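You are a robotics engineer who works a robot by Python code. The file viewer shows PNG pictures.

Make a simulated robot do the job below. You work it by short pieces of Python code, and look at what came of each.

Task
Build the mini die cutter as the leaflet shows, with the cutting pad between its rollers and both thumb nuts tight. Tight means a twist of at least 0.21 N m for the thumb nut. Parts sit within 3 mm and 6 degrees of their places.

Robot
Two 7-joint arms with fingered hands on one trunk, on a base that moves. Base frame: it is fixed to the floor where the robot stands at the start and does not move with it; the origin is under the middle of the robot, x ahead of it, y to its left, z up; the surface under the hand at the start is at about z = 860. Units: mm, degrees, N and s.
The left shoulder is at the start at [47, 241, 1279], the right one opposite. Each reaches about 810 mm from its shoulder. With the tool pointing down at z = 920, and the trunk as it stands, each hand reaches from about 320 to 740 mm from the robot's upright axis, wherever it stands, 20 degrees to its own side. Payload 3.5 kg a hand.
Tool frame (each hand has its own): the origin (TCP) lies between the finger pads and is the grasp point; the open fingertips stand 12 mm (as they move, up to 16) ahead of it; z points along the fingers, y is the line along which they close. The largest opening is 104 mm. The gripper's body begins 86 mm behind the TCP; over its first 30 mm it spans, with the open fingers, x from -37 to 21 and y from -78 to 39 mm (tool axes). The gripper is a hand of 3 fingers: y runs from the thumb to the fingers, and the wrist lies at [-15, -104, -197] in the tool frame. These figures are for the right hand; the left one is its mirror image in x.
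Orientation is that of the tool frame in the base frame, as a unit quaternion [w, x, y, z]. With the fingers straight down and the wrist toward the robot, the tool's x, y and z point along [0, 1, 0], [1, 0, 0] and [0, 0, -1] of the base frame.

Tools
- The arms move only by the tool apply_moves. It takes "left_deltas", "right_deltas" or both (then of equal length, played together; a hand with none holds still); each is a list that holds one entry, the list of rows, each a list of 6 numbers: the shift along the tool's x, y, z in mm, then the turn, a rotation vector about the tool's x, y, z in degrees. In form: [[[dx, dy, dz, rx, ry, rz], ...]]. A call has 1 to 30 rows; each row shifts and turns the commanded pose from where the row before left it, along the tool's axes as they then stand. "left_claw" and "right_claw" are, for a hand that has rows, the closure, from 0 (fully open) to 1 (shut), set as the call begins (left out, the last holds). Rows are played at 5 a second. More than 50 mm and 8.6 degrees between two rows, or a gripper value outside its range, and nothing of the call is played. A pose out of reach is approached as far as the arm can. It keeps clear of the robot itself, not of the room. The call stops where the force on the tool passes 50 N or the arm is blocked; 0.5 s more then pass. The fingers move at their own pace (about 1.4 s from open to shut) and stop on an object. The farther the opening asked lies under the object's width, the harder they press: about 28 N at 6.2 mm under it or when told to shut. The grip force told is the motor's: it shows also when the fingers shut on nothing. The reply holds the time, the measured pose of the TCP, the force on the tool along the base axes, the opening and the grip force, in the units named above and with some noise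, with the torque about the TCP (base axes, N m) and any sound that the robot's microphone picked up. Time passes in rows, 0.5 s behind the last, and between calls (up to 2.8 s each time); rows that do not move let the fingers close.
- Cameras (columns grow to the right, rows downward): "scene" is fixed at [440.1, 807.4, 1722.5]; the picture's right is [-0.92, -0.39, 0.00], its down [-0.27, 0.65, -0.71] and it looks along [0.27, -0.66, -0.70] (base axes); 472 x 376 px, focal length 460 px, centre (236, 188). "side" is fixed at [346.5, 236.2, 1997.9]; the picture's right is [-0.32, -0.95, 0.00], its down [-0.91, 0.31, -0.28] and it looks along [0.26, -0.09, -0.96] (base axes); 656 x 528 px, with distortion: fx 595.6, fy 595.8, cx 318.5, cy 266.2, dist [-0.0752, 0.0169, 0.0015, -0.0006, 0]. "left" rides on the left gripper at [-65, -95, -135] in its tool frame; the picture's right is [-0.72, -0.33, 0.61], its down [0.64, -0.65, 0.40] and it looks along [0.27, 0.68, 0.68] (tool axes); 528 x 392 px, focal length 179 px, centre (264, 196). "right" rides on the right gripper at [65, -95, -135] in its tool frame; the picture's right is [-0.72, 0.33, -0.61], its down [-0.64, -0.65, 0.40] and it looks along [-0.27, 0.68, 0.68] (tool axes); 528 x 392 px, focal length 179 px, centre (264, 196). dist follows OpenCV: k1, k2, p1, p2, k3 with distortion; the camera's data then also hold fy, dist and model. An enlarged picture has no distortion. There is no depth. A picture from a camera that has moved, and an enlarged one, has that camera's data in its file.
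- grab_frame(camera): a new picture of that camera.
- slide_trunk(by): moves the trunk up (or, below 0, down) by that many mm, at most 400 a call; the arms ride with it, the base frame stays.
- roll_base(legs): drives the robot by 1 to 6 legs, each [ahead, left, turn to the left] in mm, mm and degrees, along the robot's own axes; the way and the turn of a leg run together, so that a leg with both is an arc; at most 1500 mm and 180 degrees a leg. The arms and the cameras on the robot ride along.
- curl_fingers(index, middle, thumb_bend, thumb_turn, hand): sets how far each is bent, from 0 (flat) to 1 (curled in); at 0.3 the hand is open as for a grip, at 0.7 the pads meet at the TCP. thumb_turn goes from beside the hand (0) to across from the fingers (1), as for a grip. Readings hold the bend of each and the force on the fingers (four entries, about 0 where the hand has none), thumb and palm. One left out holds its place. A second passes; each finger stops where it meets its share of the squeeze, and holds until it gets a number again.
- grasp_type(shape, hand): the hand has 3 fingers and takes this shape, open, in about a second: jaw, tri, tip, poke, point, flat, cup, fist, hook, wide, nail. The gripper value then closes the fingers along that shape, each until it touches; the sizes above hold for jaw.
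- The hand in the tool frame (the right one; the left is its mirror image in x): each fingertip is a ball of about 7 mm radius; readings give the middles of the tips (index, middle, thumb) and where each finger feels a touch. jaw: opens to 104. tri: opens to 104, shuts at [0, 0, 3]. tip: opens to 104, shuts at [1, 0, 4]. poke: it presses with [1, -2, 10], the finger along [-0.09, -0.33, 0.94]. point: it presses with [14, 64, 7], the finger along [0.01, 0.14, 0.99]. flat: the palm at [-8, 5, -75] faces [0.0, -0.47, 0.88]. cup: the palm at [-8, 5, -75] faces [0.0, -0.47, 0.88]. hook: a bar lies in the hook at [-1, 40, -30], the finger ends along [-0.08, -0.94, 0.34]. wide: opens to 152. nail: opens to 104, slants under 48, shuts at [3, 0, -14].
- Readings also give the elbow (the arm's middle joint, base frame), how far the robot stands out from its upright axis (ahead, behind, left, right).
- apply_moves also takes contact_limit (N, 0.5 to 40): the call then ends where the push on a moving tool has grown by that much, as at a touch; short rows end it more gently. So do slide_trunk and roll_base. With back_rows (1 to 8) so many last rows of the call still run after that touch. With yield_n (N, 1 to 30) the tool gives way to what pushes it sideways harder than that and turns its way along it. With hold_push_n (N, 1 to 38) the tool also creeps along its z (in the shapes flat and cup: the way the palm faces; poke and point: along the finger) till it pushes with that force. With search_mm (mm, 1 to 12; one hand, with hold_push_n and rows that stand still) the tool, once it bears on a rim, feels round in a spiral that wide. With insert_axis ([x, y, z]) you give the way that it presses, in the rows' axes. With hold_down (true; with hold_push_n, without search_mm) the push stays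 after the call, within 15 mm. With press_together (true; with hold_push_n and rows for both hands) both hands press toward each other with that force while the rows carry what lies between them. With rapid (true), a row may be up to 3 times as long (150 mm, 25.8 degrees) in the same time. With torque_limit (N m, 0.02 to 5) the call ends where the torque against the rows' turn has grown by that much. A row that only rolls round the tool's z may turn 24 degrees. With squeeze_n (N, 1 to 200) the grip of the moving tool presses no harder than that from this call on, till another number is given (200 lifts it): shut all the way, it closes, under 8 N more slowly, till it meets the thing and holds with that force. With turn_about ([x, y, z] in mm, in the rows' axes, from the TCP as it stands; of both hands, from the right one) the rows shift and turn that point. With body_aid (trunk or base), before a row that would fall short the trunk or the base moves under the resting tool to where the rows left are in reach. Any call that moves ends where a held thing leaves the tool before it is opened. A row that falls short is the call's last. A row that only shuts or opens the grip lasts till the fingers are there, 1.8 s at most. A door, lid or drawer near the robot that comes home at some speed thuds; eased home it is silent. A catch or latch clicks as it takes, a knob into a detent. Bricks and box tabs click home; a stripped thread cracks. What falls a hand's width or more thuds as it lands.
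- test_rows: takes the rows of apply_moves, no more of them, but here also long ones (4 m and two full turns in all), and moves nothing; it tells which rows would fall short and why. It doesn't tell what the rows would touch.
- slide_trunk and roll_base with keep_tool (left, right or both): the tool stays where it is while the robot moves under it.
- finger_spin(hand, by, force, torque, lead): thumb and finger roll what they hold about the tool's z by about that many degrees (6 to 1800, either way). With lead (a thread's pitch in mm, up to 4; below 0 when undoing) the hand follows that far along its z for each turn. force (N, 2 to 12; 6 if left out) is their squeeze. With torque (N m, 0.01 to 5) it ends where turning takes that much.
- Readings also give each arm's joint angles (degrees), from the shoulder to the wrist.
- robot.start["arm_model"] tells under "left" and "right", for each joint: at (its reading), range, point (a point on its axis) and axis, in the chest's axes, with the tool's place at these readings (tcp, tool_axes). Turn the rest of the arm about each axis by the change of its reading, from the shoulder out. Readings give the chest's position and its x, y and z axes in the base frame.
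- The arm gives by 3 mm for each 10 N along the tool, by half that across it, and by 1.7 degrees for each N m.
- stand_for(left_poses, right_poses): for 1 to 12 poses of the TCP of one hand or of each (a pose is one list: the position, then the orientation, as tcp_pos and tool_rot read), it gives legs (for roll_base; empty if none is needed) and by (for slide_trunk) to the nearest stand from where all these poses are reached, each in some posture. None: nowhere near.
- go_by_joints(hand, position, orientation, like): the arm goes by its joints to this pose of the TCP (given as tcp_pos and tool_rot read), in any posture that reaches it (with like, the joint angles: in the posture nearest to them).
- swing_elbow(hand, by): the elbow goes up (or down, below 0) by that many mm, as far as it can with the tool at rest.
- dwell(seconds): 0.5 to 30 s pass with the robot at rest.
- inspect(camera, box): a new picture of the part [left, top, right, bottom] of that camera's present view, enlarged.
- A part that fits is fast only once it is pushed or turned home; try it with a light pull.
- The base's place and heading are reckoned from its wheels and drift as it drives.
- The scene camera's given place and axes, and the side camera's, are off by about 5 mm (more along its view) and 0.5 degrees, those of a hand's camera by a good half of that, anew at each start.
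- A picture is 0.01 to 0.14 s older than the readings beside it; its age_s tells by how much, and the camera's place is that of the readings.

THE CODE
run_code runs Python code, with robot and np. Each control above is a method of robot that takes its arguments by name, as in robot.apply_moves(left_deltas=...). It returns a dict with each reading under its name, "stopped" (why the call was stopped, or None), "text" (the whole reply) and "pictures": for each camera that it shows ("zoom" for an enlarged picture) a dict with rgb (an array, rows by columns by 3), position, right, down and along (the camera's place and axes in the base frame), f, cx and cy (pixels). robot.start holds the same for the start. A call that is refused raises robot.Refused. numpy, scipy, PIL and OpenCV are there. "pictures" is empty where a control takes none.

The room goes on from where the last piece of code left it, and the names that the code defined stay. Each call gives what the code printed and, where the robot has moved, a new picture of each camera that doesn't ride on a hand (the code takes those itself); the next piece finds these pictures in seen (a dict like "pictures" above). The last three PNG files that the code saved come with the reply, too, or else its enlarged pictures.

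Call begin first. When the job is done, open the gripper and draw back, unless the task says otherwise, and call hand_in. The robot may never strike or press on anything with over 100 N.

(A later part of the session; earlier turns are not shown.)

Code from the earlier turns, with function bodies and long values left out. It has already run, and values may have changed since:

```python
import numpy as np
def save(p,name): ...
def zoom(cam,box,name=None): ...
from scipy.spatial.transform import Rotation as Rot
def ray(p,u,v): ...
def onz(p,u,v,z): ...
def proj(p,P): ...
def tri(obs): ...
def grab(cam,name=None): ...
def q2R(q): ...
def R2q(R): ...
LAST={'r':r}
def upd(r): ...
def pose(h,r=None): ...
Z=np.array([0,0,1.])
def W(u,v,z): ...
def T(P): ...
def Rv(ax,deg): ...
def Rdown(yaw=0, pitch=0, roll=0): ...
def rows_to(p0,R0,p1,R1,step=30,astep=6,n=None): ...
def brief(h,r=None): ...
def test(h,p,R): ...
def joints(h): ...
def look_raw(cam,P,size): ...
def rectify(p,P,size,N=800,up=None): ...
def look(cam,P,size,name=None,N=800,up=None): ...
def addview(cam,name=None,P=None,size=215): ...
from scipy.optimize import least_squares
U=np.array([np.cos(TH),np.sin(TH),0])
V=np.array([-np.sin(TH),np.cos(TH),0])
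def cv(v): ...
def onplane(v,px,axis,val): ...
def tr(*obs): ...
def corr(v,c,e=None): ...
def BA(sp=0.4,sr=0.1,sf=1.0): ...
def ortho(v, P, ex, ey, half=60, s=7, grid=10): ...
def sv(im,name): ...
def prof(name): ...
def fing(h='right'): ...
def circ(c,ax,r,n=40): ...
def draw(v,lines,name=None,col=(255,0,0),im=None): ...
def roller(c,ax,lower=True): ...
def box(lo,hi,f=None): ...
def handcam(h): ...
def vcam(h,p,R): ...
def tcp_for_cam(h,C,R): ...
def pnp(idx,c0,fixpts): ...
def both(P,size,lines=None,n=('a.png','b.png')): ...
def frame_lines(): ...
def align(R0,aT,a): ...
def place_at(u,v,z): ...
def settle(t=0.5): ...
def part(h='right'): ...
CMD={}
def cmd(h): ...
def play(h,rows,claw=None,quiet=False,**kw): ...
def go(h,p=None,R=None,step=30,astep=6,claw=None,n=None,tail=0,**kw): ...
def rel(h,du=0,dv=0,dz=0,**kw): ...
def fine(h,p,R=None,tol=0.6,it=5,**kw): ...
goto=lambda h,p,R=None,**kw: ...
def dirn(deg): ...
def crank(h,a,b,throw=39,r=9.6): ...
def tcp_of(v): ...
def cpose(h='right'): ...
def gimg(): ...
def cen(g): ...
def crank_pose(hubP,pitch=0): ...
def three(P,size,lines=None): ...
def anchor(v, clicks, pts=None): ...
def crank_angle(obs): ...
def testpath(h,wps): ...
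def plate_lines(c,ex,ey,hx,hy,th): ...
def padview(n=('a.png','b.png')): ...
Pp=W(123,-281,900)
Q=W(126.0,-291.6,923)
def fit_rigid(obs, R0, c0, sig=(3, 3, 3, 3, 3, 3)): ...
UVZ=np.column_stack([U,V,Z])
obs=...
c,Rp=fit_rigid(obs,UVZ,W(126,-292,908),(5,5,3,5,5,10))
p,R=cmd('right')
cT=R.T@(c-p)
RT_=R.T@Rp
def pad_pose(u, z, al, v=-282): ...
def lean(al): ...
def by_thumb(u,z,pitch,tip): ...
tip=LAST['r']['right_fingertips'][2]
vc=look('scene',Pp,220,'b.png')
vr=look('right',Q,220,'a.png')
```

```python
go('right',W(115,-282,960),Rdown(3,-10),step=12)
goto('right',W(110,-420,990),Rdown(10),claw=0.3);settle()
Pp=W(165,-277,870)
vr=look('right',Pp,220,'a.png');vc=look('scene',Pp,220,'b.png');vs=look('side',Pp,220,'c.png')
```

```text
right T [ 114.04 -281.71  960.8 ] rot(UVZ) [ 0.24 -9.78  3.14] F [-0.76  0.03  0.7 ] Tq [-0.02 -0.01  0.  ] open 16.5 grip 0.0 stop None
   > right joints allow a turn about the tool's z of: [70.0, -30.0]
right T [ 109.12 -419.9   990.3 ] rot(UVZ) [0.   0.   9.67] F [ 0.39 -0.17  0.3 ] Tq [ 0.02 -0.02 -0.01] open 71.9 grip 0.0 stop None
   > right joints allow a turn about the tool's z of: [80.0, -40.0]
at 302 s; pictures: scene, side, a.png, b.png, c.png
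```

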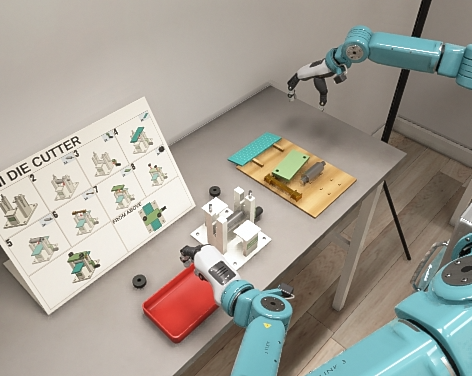

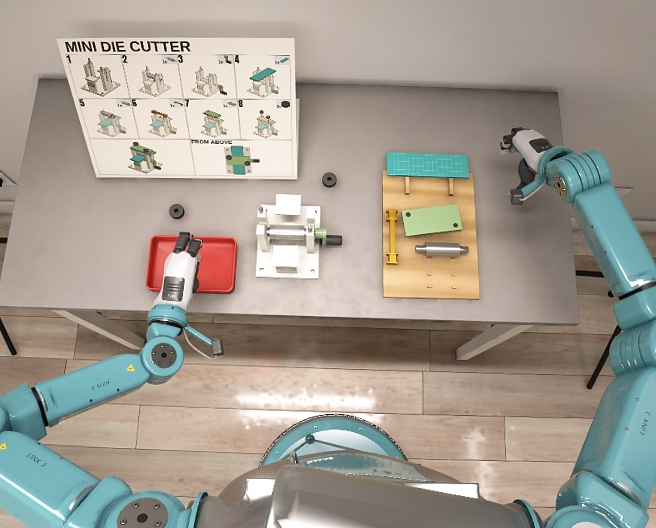

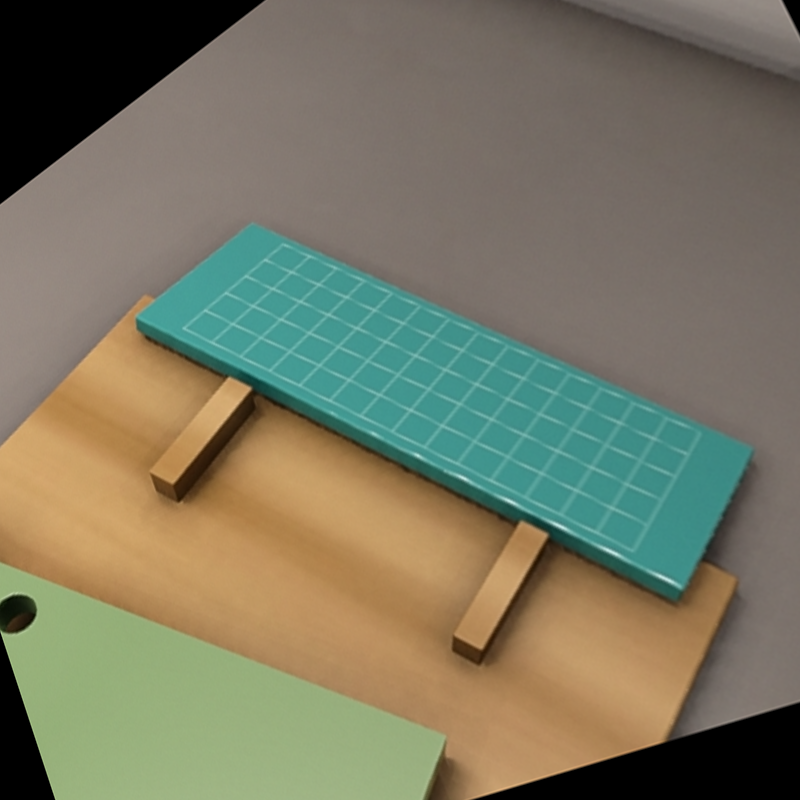

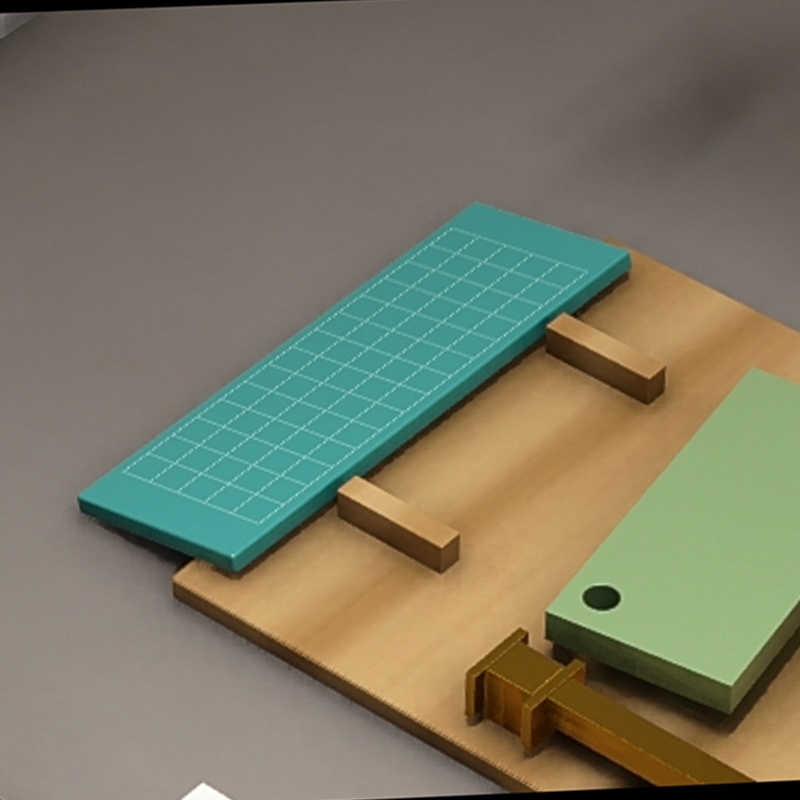

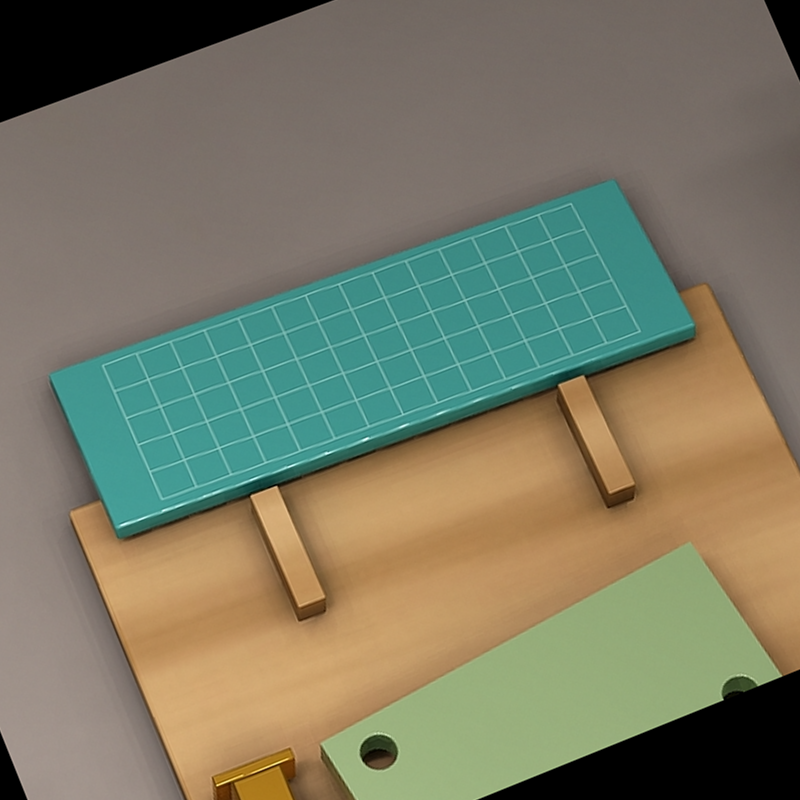

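```python
for n,o in dict(fl=((252,223),(78,497),(50,374)),fr=((753,449),(476,202),(614,180)),nl=((136,320),(234,558),(118,529)),nr=((681,590),(631,257),(696,328))).items():
    print(n,tr((vr,o[0]),(vc,o[1]),(vs,o[2])))
print('grid',onplane(vs,(103,366),'z',866.5),onplane(vs,(571,204),'z',866.5),onplane(vs,(162,499),'z',873),onplane(vs,(640,331),'z',873))
testpath('right',[(W(173,-279,920),Rdown(0,7)),(W(173,-279,872),Rdown(0,7))])
print(robot.stand_for(right_poses=[list(W(173,-279,872))+R2q(Rdown(0,7))])['text'])
```

```text
fl (array([ 201.14, -197.26,  862.98]), [0.72, 0.93, 0.76])
fr (array([ 199.97, -365.32,  863.49]), [0.54, 0.42, 0.83])
nl (array([ 145.44, -197.1 ,  873.04]), [0.26, 0.48, 0.61])
nr (array([ 144.68, -365.27,  872.15]), [0.66, 0.62, 0.24])
grid [ 196.51 -210.48  866.5 ] [ 195.97 -349.54  866.5 ] [ 149.68 -210.61  873.  ] [ 149.06 -350.16  873.  ]
3 right hand would fall short: row 2, 3 (row 2: the arm is stretched; short by 53.0 mm and 4.0 degrees; the last pose is in reach with the trunk moved by -200.0 mm; with body_aid the robot looks for a place from which the rows are in reach)
legs: [[75.0, 0.0, 0.0]]
by: -200.0
at 302 s; pictures: scene, side
```

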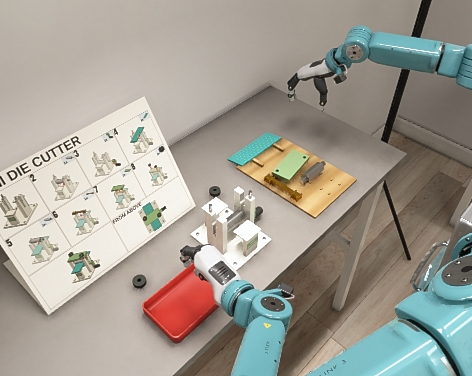

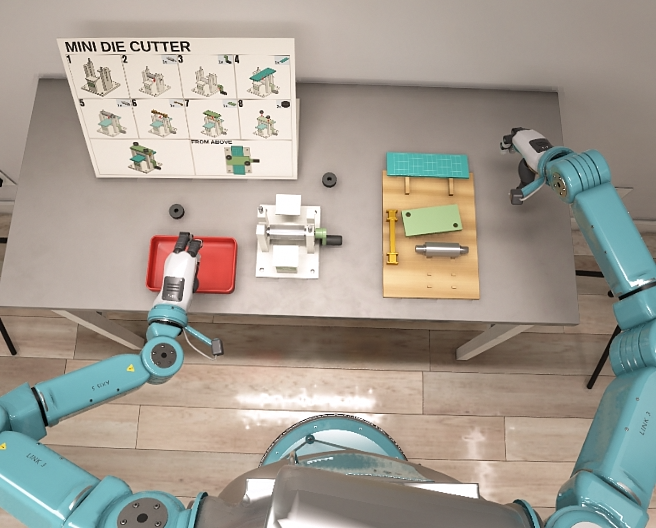

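```python
RL2=Rdown(0,-42)
testpath('left',[(W(-50,200,1020),RL2),(W(20,330,1020),RL2)])
go('left',W(-50,200,1020),RL2);go('left',W(20,330,1020),RL2)
r=upd(robot.slide_trunk(by=-200,keep_tool='both'));CMD.clear();brief('right');brief('left');print(r['chest position']);joints('left');joints('right')
testpath('right',[(W(173,-279,920),Rdown(0,7)),(W(173,-279,872),Rdown(0,7))])
```

```text
3 every row is in reach
left T [ -49.24  199.84 1020.4 ] rot(UVZ) [  0.13 -42.19  -0.  ] F [-1.01 -0.17 -0.7 ] Tq [0.01 0.04 0.  ] open 8.5 grip 0.0 stop None
   > left joints allow a turn about the tool's z of: [300.0, -110.0]
left T [  19.33  328.68 1019.1 ] rot(UVZ) [ -0.16 -41.98   0.1 ] F [-0.85  0.53 -0.3 ] Tq [0.02 0.01 0.  ] open 8.5 grip 0.0 stop None
   > left joints allow a turn about the tool's z of: [10.0, -180.0]
right T [ 109.7  -420.01  990.7 ] rot(UVZ) [0.16 0.03 9.83] F [ 0.67 -0.07 -0.1 ] Tq [-0.01  0.03  0.  ] open 71.9 grip 0.1 stop None
left T [  19.88  328.35 1019.3 ] rot(UVZ) [ -0.09 -41.87   0.19] F [ 0.27  0.42 -0.2 ] Tq [ 0.   -0.04 -0.01] open 8.5 grip 0.1 stop None
[243.9, 215.9, 1083.0]
left [76.5, 100.1, -61.9, 120.5, 28.7, -23.4, 68.3] elbow [-456.92  416.39 1103.4 ]
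right [101.0, 48.3, -63.4, 83.4, 70.5, -79.4, 22.0] elbow [-219.08 -567.83 1077.4 ]
3 every row is in reach
at 308 s; pictures: scene, side
```

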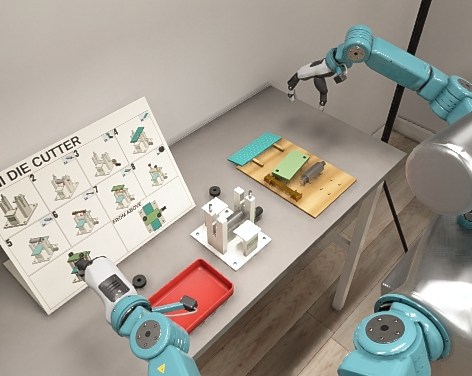

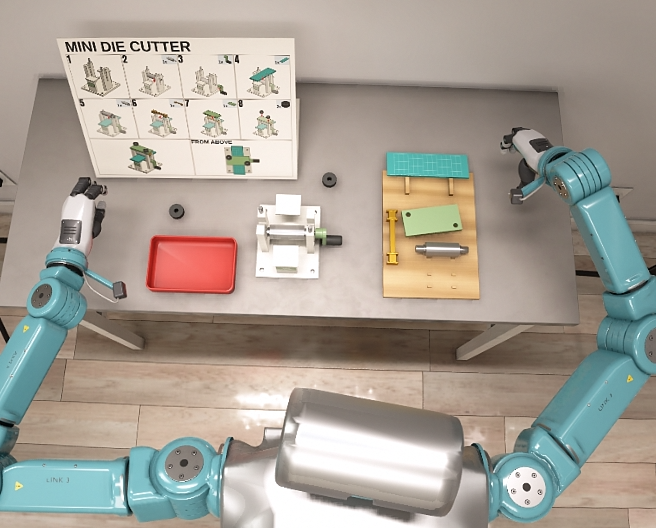

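```python
Rg=Rdown(-0.3,5)
go('right',W(173,-281,925),Rg,claw=0.33,step=20)
go('right',W(173,-281,885),Rg,step=6,contact_limit=3);fing()
go('right',W(173,-281,868),Rg,step=1,contact_limit=3);fing();joints('right')
look('right',W(173,-281,868),130,'a.png');look('scene',W(173,-281,868),150,'b.png');
```

```text
right T [ 174.1  -281.42  924.  ] rot(UVZ) [-0.37  5.13 -0.27] F [-0.72  0.47  0.1 ] Tq [ 0.04  0.   -0.03] open 69.5 grip 0.1 stop None
   > right joints allow a turn about the tool's z of: [50.0, -50.0]
right T [ 172.34 -280.16  885.6 ] rot(UVZ) [-0.03  4.61 -0.17] F [ 0.07 -0.19  0.4 ] Tq [0.02 0.01 0.  ] open 69.5 grip 0.1 stop None
   > right joints allow a turn about the tool's z of: [50.0, -50.0]
tips [[5.8, 42.1, 4.1], [-11.0, 41.9, 4.6], [-0.1, -43.3, 3.5]] ff [0.0, 0.0, 0.1, 0.0, 0.0, 0.0] bend [0.43, 0.43, 0.43, 0.99] {}
right T [ 172.55 -279.33  876.3 ] rot(UVZ) [-0.06  4.77 -0.17] F [-0.2   0.24  0.4 ] Tq [-0.02 -0.02 -0.01] open 69.5 grip 0.0 stop stopped in row 12 (right hand): the force on the tool changed by as much as was asked; the commanded pose now lies on the row's line, as far along as the tool got
   > right joints allow a turn about the tool's z of: [50.0, -50.0]
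   > stopped in row 12 (right hand): the force on the tool changed by as much as was asked; the commanded pose now lies on the row's line, as far along as the tool got
tips [[5.8, 42.1, 4.1], [-11.0, 41.9, 4.6], [-0.1, -43.3, 3.5]] ff [0.0, 0.8, 0.0, 0.0, 0.0, 0.1] bend [0.43, 0.43, 0.43, 0.99] {'right_touch': [None, [-9.0, 42.8, 11.9], None]}
right [96.4, 20.7, -72.3, 61.0, 55.9, -73.8, 39.7] elbow [-147.3  -440.13 1041.9 ]
at 315 s; pictures: scene, side, a.png, b.png
```

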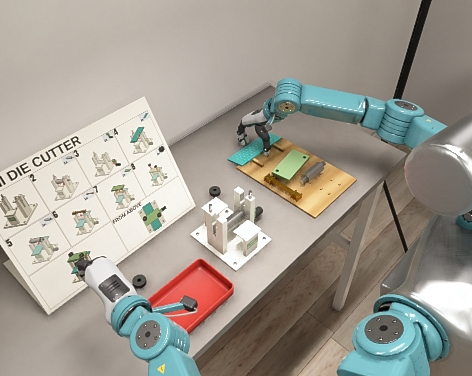

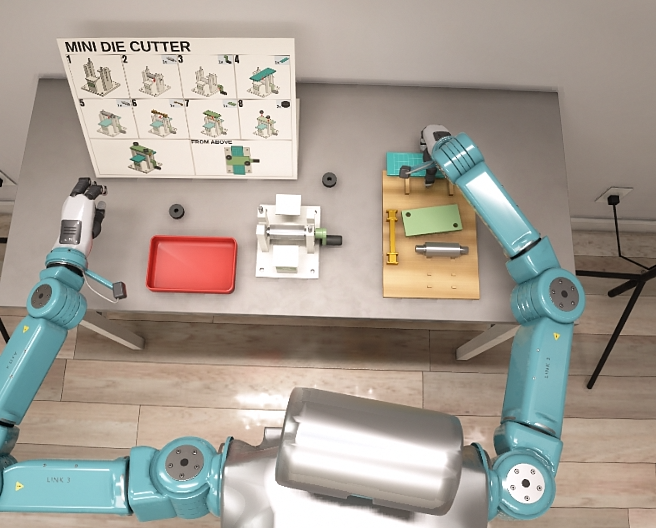

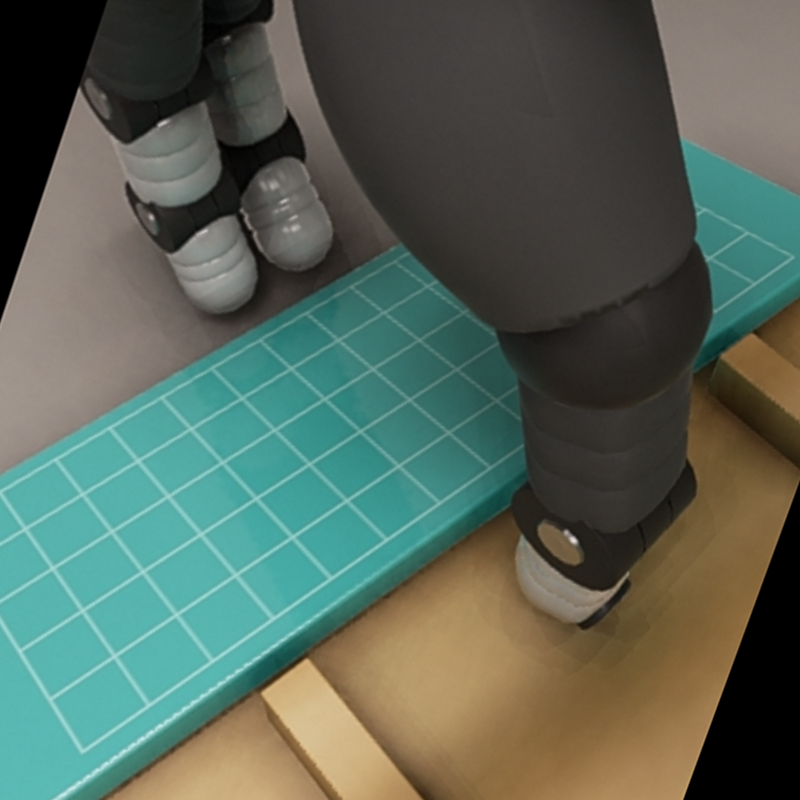

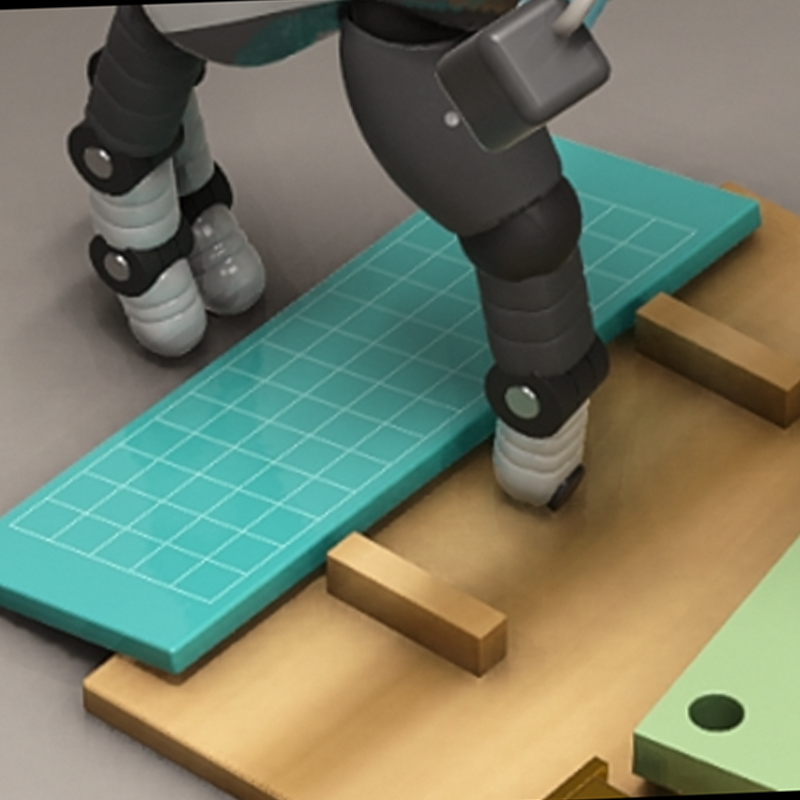

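```python
Rg=Rdown(-0.3,3.2)
go('right',W(173,-281,876),Rg,claw=0.39,tail=2);fing()
play('right',[[0]*6]*4,hold_push_n=3);fing()
play('right',[[0]*6]*6,claw=1.0,squeeze_n=5,hold_push_n=3);fing();settle();brief('right')
look('right',W(173,-281,868),130,'a.png');look('scene',W(173,-281,868),150,'b.png');
```

```text
right T [ 173.58 -282.58  875.7 ] rot(UVZ) [ 0.02  3.46 -0.24] F [ 1.34 -0.13  1.6 ] Tq [0.04 0.05 0.02] open 68.9 grip 0.0 stop None
   > right joints allow a turn about the tool's z of: [50.0, -50.0]
tips [[6.0, 40.6, 3.7], [-10.7, 39.1, 4.3], [0.2, -44.1, 2.7]] ff [0.1, 0.3, 0.0, 0.1, 1.7, 0.0] bend [0.44, 0.45, 0.43, 0.99] {'right_touch': [None, [-11.8, 34.5, 8.0], [3.9, -49.3, 10.6]]}
right T [ 173.85 -283.01  876.  ] rot(UVZ) [-0.01  3.62 -0.24] F [-1.49 -0.03  2.7 ] Tq [0.02 0.16 0.03] open 63.4 grip 0.1 stop None
   > right joints allow a turn about the tool's z of: [50.0, -50.0]
tips [[5.7, 38.9, 4.4], [-11.3, 37.9, 2.9], [-0.2, -41.2, 2.6]] ff [0.1, 0.1, 0.0, 0.1, 3.4, 0.0] bend [0.45, 0.46, 0.47, 1.0] {'right_touch': [None, None, [3.1, -46.4, 10.7]]}
right T [ 173.76 -283.05  877.  ] rot(UVZ) [-0.02  3.21 -0.24] F [-0.04  0.95  2.5 ] Tq [ 0.03 -0.1   0.01] open 48.9 grip 4.7 stop None
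   > right joints allow a turn about the tool's z of: [50.0, -50.0]
tips [[5.6, 27.9, 4.2], [-10.9, 32.3, 3.5], [-0.7, -33.1, 2.9]] ff [5.4, 0.2, 0.0, 0.1, 4.1, 0.1] bend [0.54, 0.5, 0.5, 1.0] {'right_touch': [[6.3, 29.1, 10.8], None, [-0.4, -28.4, 3.6]]}
right T [ 173.73 -282.95  877.  ] rot(UVZ) [-0.02  3.21 -0.24] F [0.48 1.26 2.  ] Tq [ 0.01 -0.09  0.02] open 48.9 grip 5.0 stop None
at 321 s; pictures: scene, side, a.png, b.png
```

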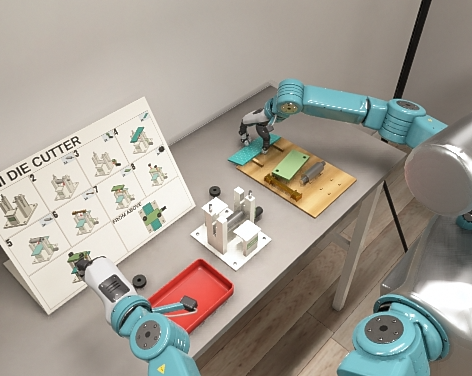

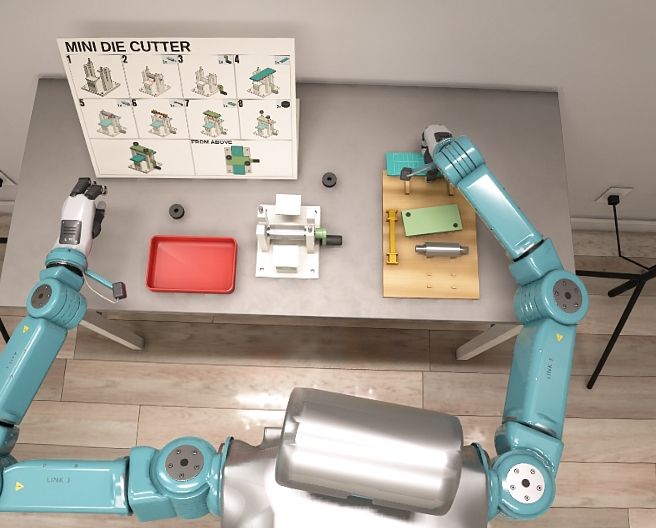

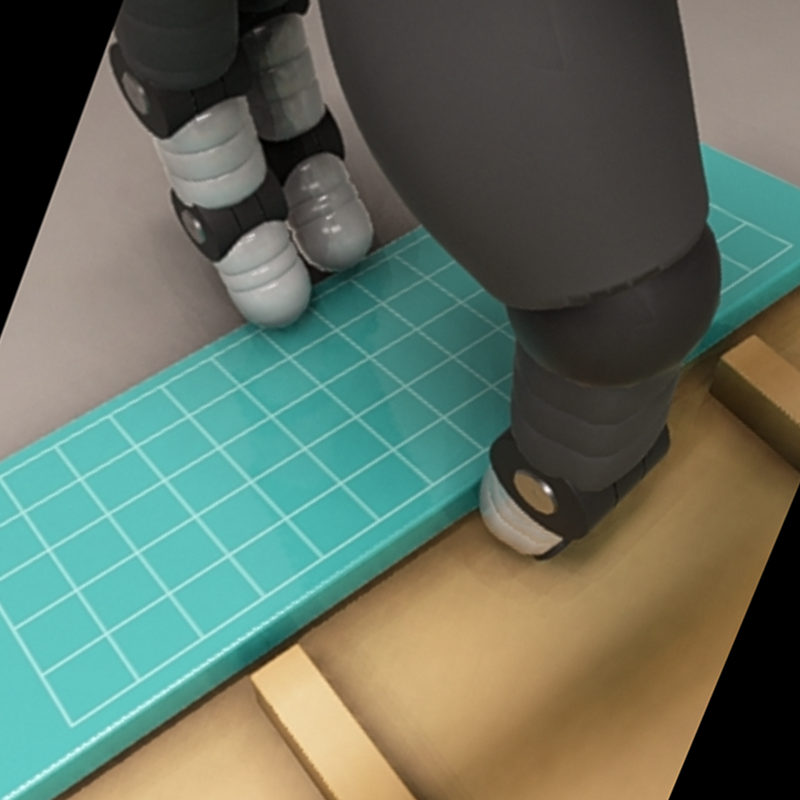

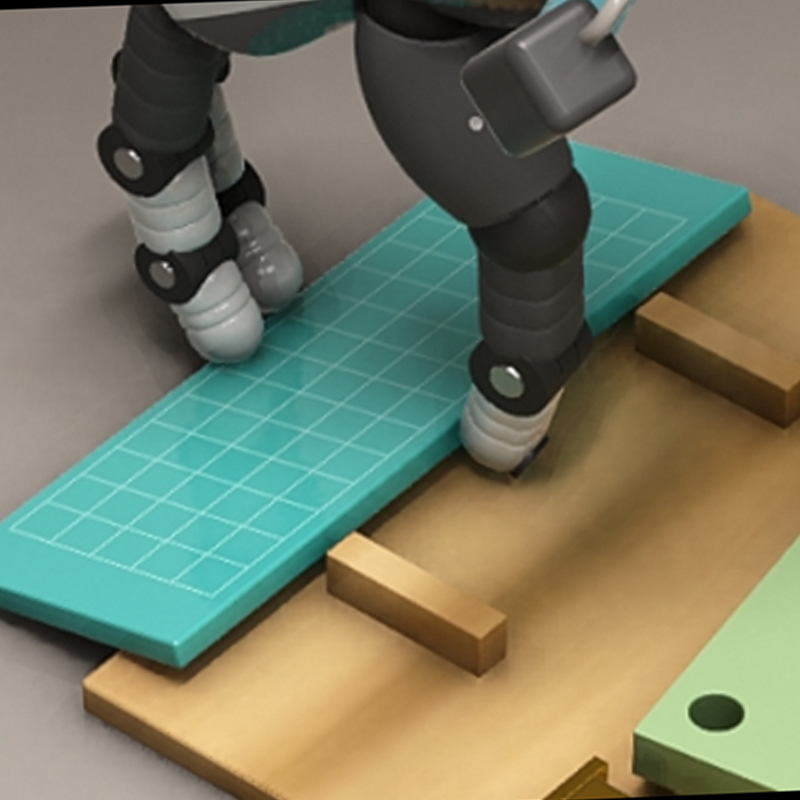

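```python
CMD.clear()
rel('right',-5.5,0,0,step=1,contact_limit=5)
rel('right',0,0,2,quiet=True);play('right',[[0]*6]*4,claw=0.37,squeeze_n=200)
Rg=Rdown(-0.3,5.0)
go('right',W(171,-280.5,879),Rg,tail=1,quiet=True)
play('right',[[0]*6]*6,hold_push_n=4);fing()
look('right',W(173,-281,868),130,'a.png');look('scene',W(173,-281,868),150,'b.png');
```

```text
right T [ 169.1  -282.05  877.4 ] rot(UVZ) [ 0.01  3.05 -0.33] F [2.69 0.81 4.1 ] Tq [-0.   -0.16  0.03] open 48.9 grip 5.3 stop None
   > right joints allow a turn about the tool's z of: [60.0, -60.0]
right T [ 166.27 -281.95  878.7 ] rot(UVZ) [-0.14  3.43 -0.24] F [ 0.21  0.29 -0.4 ] Tq [-0.06  0.03  0.01] open 66.2 grip 0.0 stop None
   > right joints allow a turn about the tool's z of: [60.0, -60.0]
right T [ 170.33 -281.36  874.3 ] rot(UVZ) [ 0.49  4.96 -0.27] F [-0.55  0.32  5.1 ] Tq [0.03 0.   0.01] open 65.9 grip 0.0 stop None
   > right joints allow a turn about the tool's z of: [50.0, -50.0]
tips [[6.2, 40.3, 4.1], [-10.5, 40.3, 3.8], [-0.1, -40.4, 3.0]] ff [2.6, 0.3, 0.0, 0.0, 1.7, 0.1] bend [0.45, 0.45, 0.45, 1.0] {'right_touch': [[9.7, 42.8, 12.5], None, [3.2, -46.2, 10.7]]}
at 326 s; pictures: scene, side, a.png, b.png
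```

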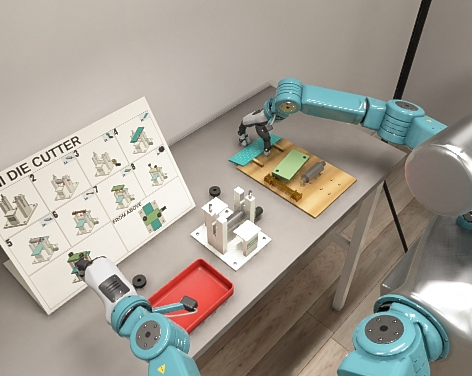

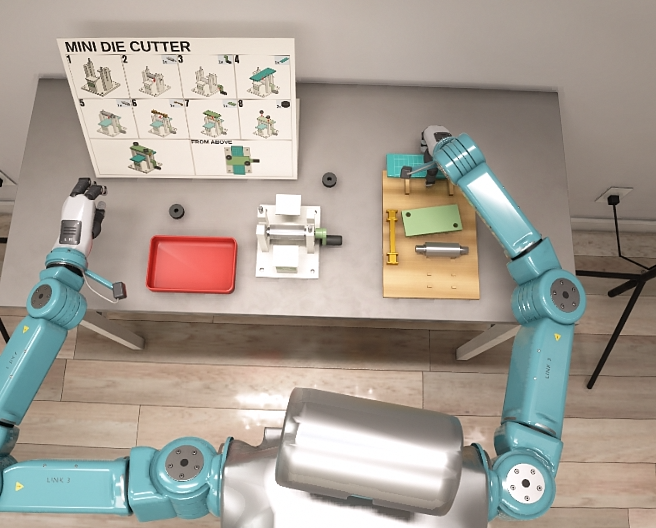

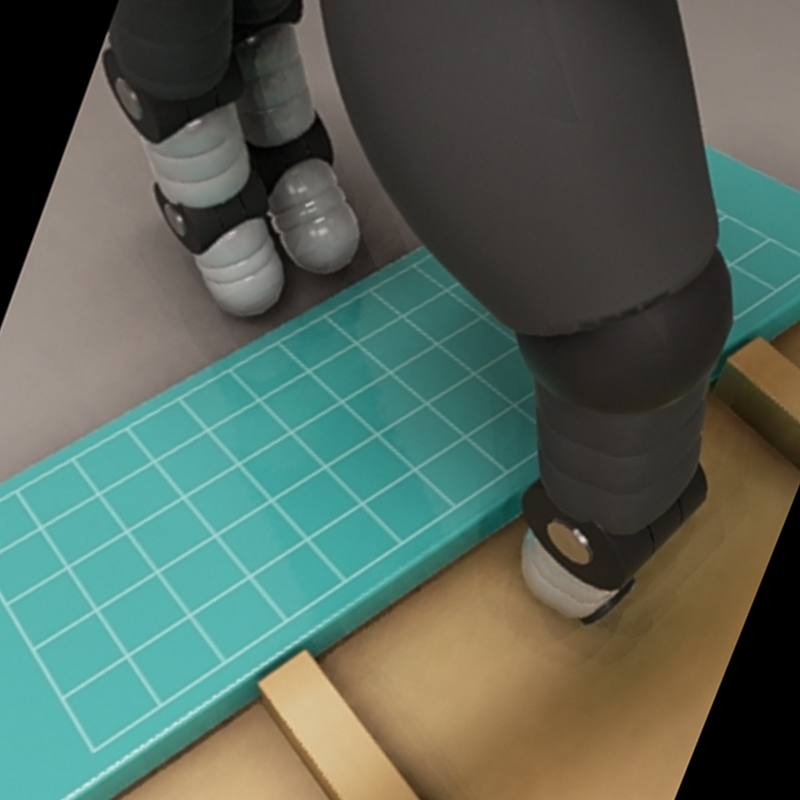

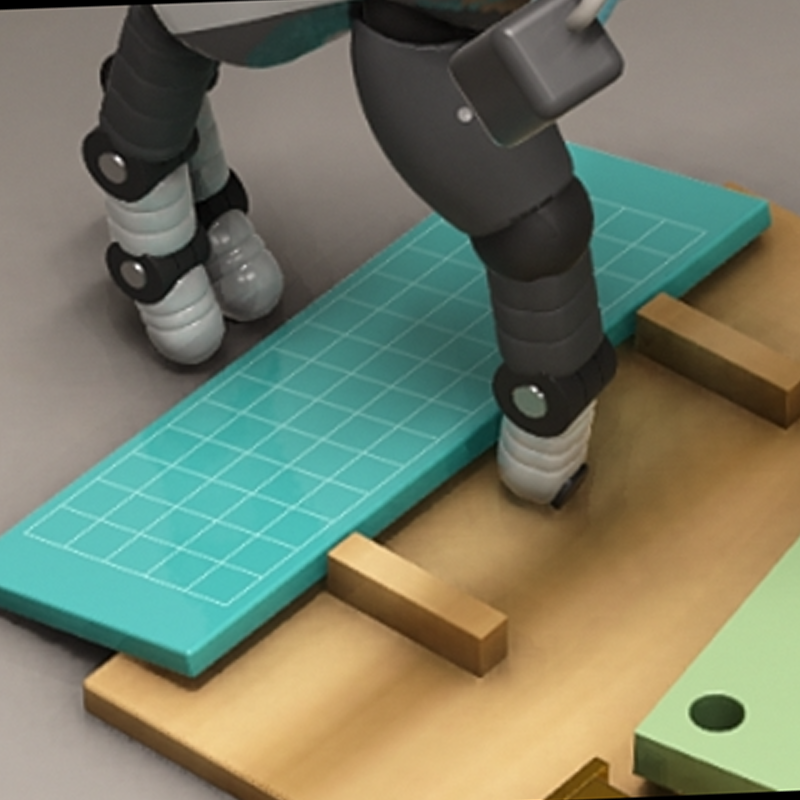

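```python
play('right',[[0]*6]*7,claw=1.0,squeeze_n=5);fing();settle();brief('right')
look('right',W(173,-281,868),130,'a.png');look('scene',W(173,-281,868),150,'b.png');
```

```text
right T [ 171.95 -280.85  875.3 ] rot(UVZ) [ 0.46  5.11 -0.17] F [0.16 0.7  6.7 ] Tq [-0.02  0.14  0.04] open 53.1 grip 5.0 stop None
   > right joints allow a turn about the tool's z of: [50.0, -50.0]
tips [[6.7, 32.6, 4.7], [-10.7, 34.0, 3.9], [-0.3, -35.2, 2.8]] ff [2.5, 1.3, 0.0, 0.0, 6.7, 0.0] bend [0.51, 0.49, 0.49, 1.0] {'right_touch': [[6.8, 29.2, 7.9], [-11.1, 28.9, 8.1], [2.1, -35.7, 9.4]]}
right T [ 171.86 -280.88  875.4 ] rot(UVZ) [ 0.36  5.18 -0.17] F [ 0.43 -1.12  5.5 ] Tq [-0.    0.15  0.03] open 53.1 grip 4.4 stop None
at 330 s; pictures: scene, side, a.png, b.png
```

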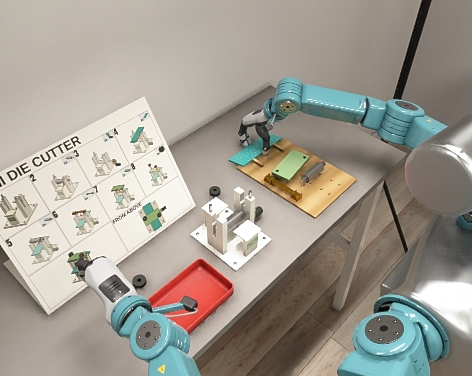

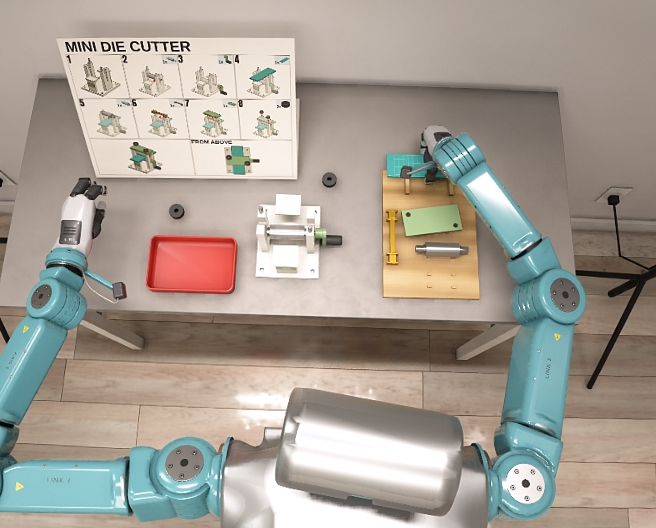

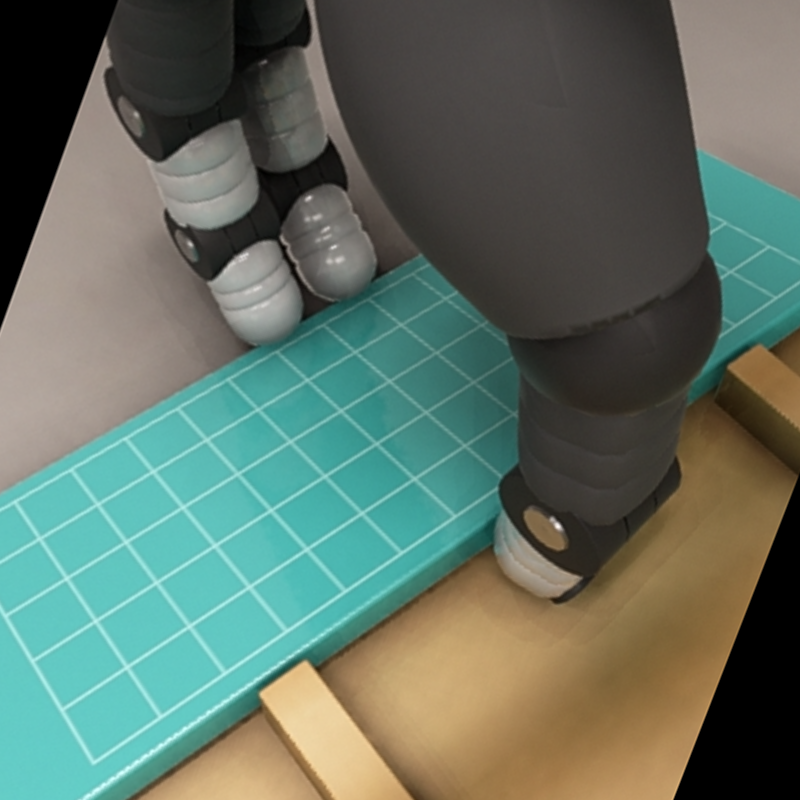

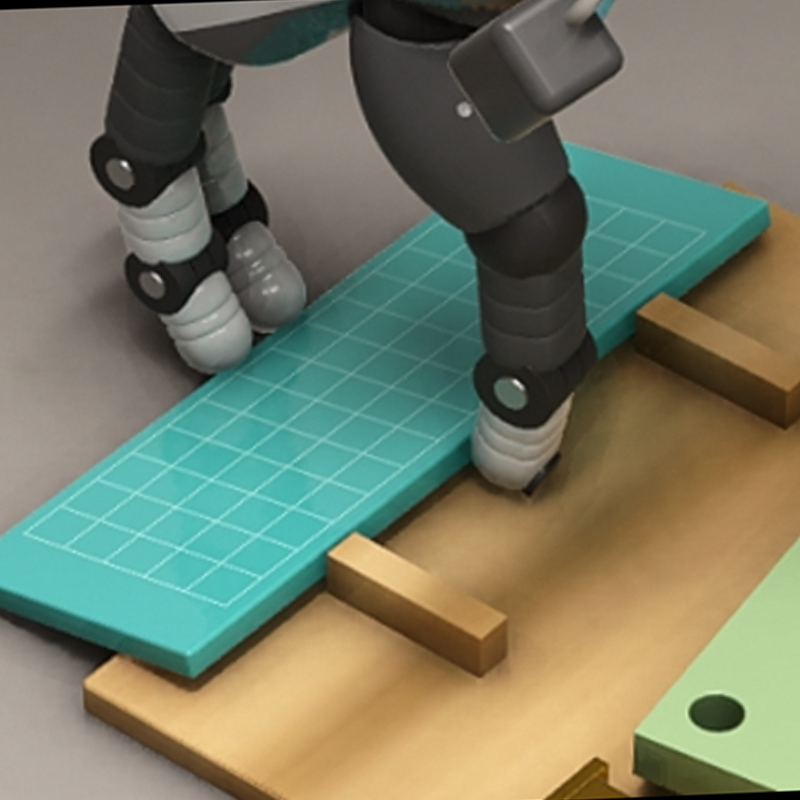

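```python
play('right',[[0]*6]*2,claw=1.0,squeeze_n=2,quiet=True)
play('right',[[0,0,0,0.5,0,0]]*5+[[0]*6],turn_about=[0,-35,10]);CMD.clear();fing()
play('right',[[0]*6]*4,claw=1.0,squeeze_n=7);fing()
look('right',W(173,-281,868),130,'a.png');look('scene',W(173,-281,868),150,'b.png');
```

```text
right T [ 172.75 -280.97  876.6 ] rot(UVZ) [-0.03  6.84 -0.27] F [-0.62 -0.34  7.  ] Tq [ 0.01 -0.27 -0.01] open 53.5 grip 2.0 stop None
   > right joints allow a turn about the tool's z of: [50.0, -50.0]
tips [[6.7, 32.6, 4.7], [-10.2, 33.7, 3.1], [-0.3, -35.0, 2.3]] ff [5.5, 1.6, 0.1, 0.0, 3.1, 0.0] bend [0.5, 0.5, 0.49, 1.0] {'right_touch': [[8.0, 32.6, 10.2], [-10.1, 30.7, 7.1], [-0.6, -29.7, 4.2]]}
right T [ 172.81 -280.84  876.6 ] rot(UVZ) [-0.03  6.84 -0.27] F [-0.36 -0.46  6.6 ] Tq [ 0.   -0.17  0.  ] open 53.0 grip 7.2 stop None
   > right joints allow a turn about the tool's z of: [50.0, -50.0]
tips [[6.7, 32.6, 4.7], [-10.7, 33.6, 3.9], [-1.2, -35.0, 3.1]] ff [5.5, 3.0, 0.1, 0.0, 6.4, 0.0] bend [0.5, 0.5, 0.5, 1.0] {'right_touch': [[7.0, 30.8, 8.4], [-10.1, 28.8, 7.6], [-1.0, -29.3, 3.7]]}
at 333 s; pictures: scene, side, a.png, b.png
```

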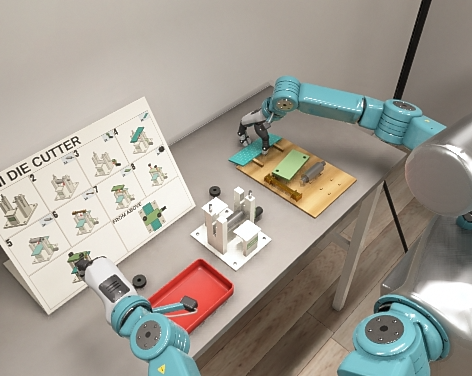

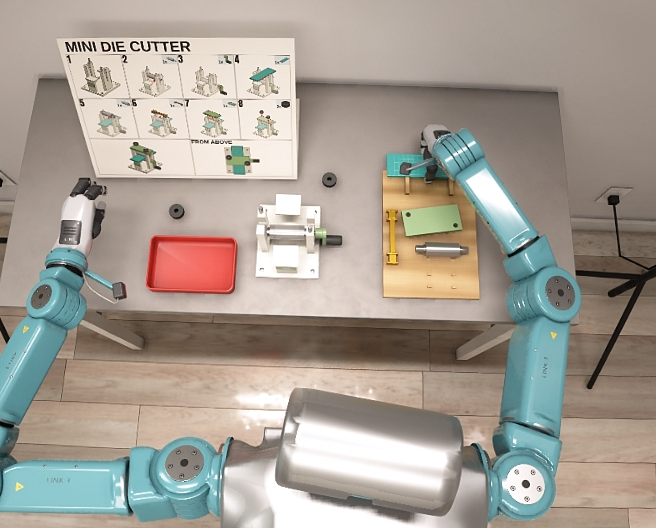

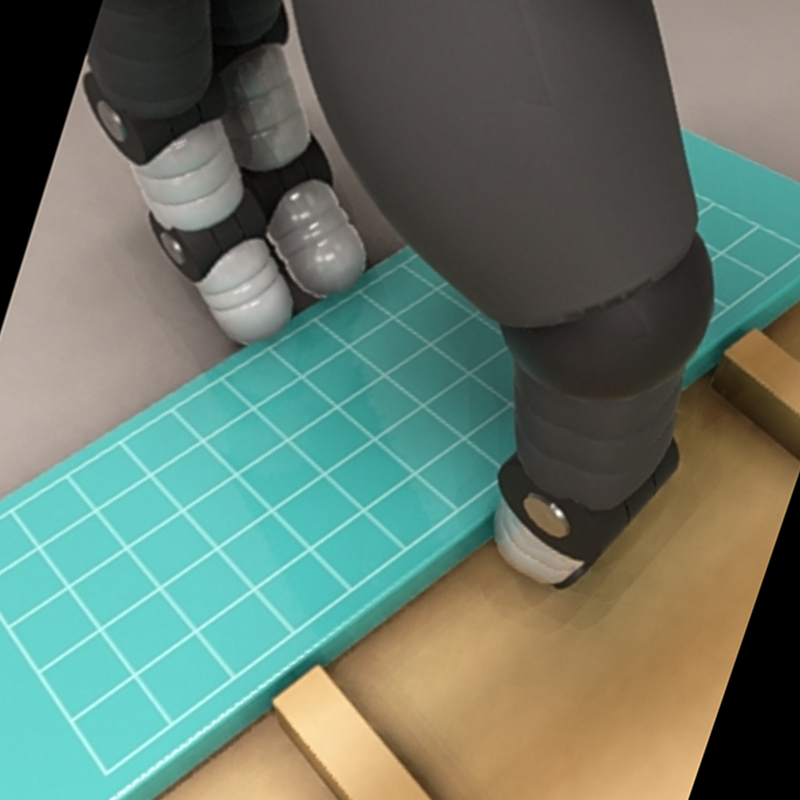

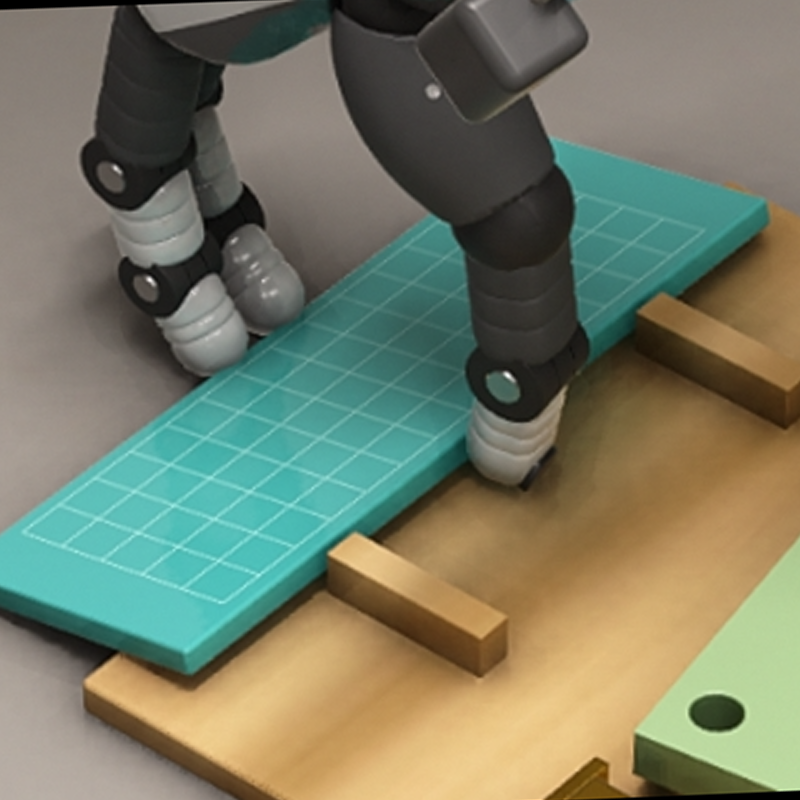

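```python
rel('right',1,0,9,step=1.5);fing()
look('right',W(173,-281,875),130,'a.png');look('scene',W(173,-281,872),220,'b.png');
```

```text
right T [ 172.39 -280.04  880.4 ] rot(UVZ) [ 0.08  7.6  -0.36] F [-0.9  -0.45  1.2 ] Tq [-0.01 -0.03  0.  ] open 47.8 grip 7.3 stop None
   > right joints allow a turn about the tool's z of: [50.0, -50.0]
tips [[5.6, 29.8, 4.7], [-11.2, 33.2, 3.5], [0.5, -31.7, 2.5]] ff [3.3, 3.6, 0.1, 0.0, 6.0, 0.1] bend [0.52, 0.5, 0.52, 1.0] {'right_touch': [[9.3, 30.4, 11.1], [-12.8, 32.2, 11.6], [0.0, -26.8, 4.2]]}
at 335 s; pictures: scene, side, a.png, b.png
```

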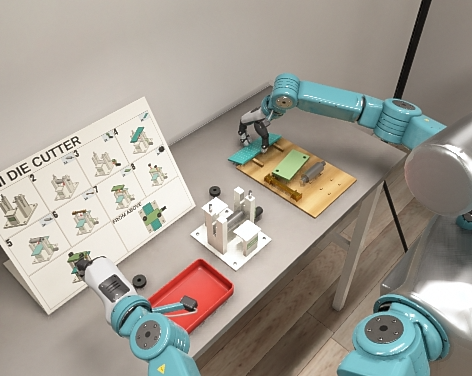

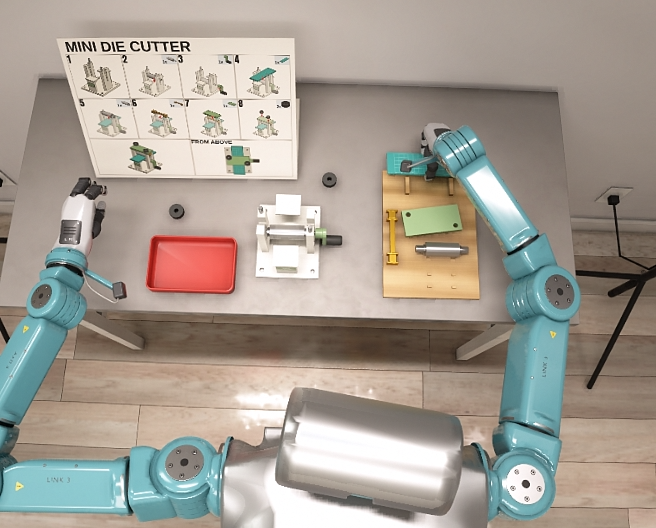

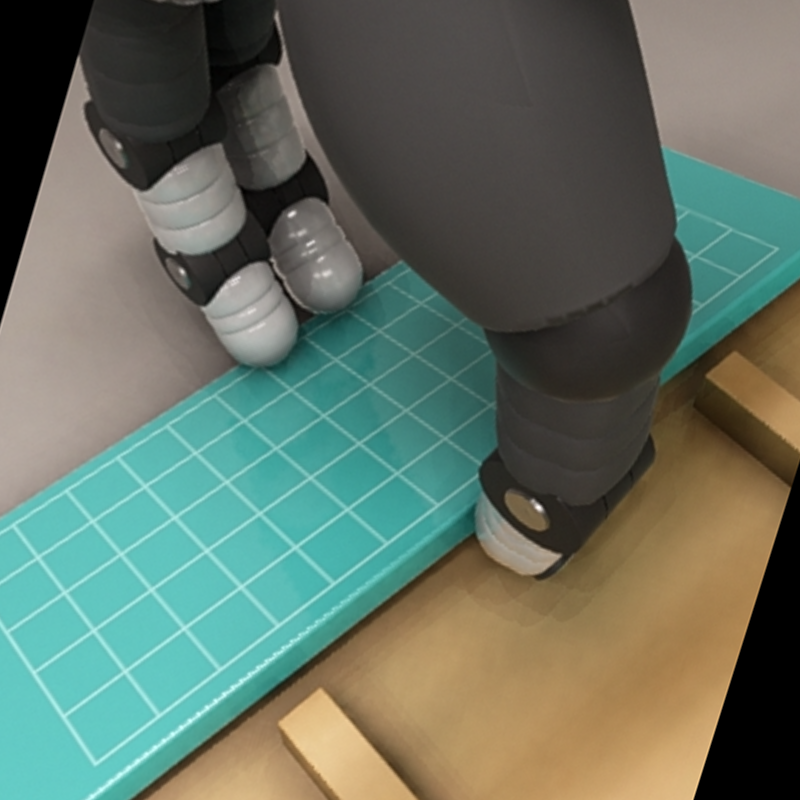

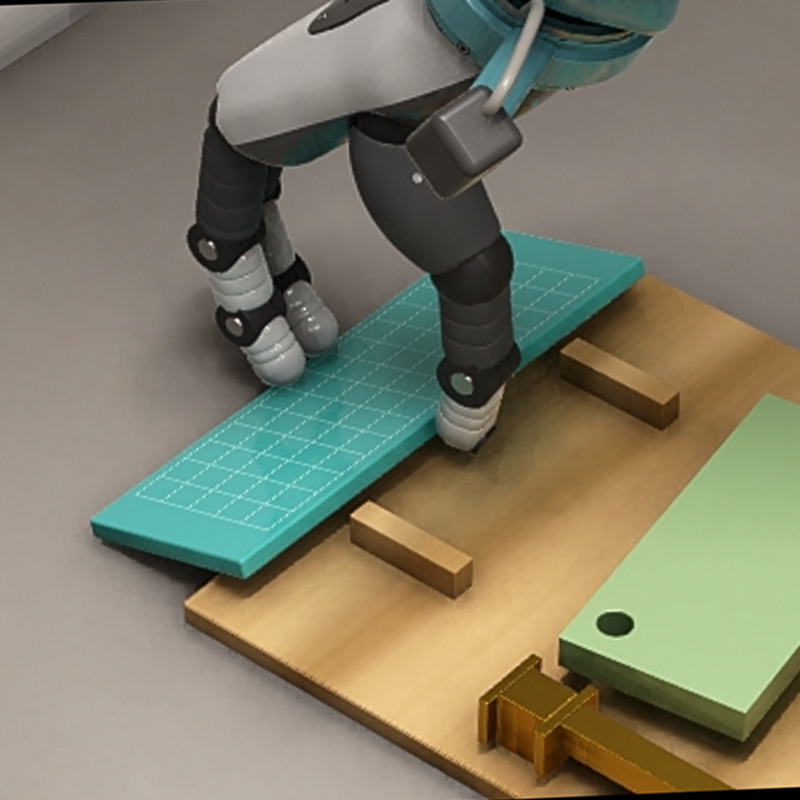

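```python
CMD.clear()
p,R=cmd('right');piv=p+R@np.array([0,31,11.3]);print(T(piv))
Rn=Rv(V,10)@R;pn=piv+Rv(V,10)@(p-piv)-Z*1.0
testpath('right',[(pn,Rn)])
go('right',pn,Rn,astep=1.5,contact_limit=6);fing();joints('right')
vr=look('right',W(173,-281,875),200,'a.png');vc=look('scene',W(173,-281,872),220,'b.png');
```

```text
[ 201.63 -280.21  865.1 ]
1 every row is in reach
right T [ 175.88 -280.2   885.4 ] rot(UVZ) [ 0.06 17.55 -0.32] F [-0.09 -0.89  2.6 ] Tq [-0.01 -0.07  0.03] open 47.7 grip 6.8 stop None
   > right joints allow a turn about the tool's z of: [10.0, -10.0]
tips [[5.6, 29.8, 4.7], [-11.2, 33.2, 3.5], [0.5, -31.7, 2.5]] ff [4.9, 3.9, 0.0, 0.1, 6.8, 0.0] bend [0.52, 0.5, 0.52, 1.0] {'right_touch': [[7.8, 30.5, 10.8], [-14.5, 31.1, 10.7], [0.0, -25.9, 4.1]]}
right [103.2, 3.8, -68.9, 23.1, 64.1, -78.6, 18.6] elbow [-136.69 -353.72 1080.4 ]
at 337 s; pictures: scene, side, a.png, b.png
```

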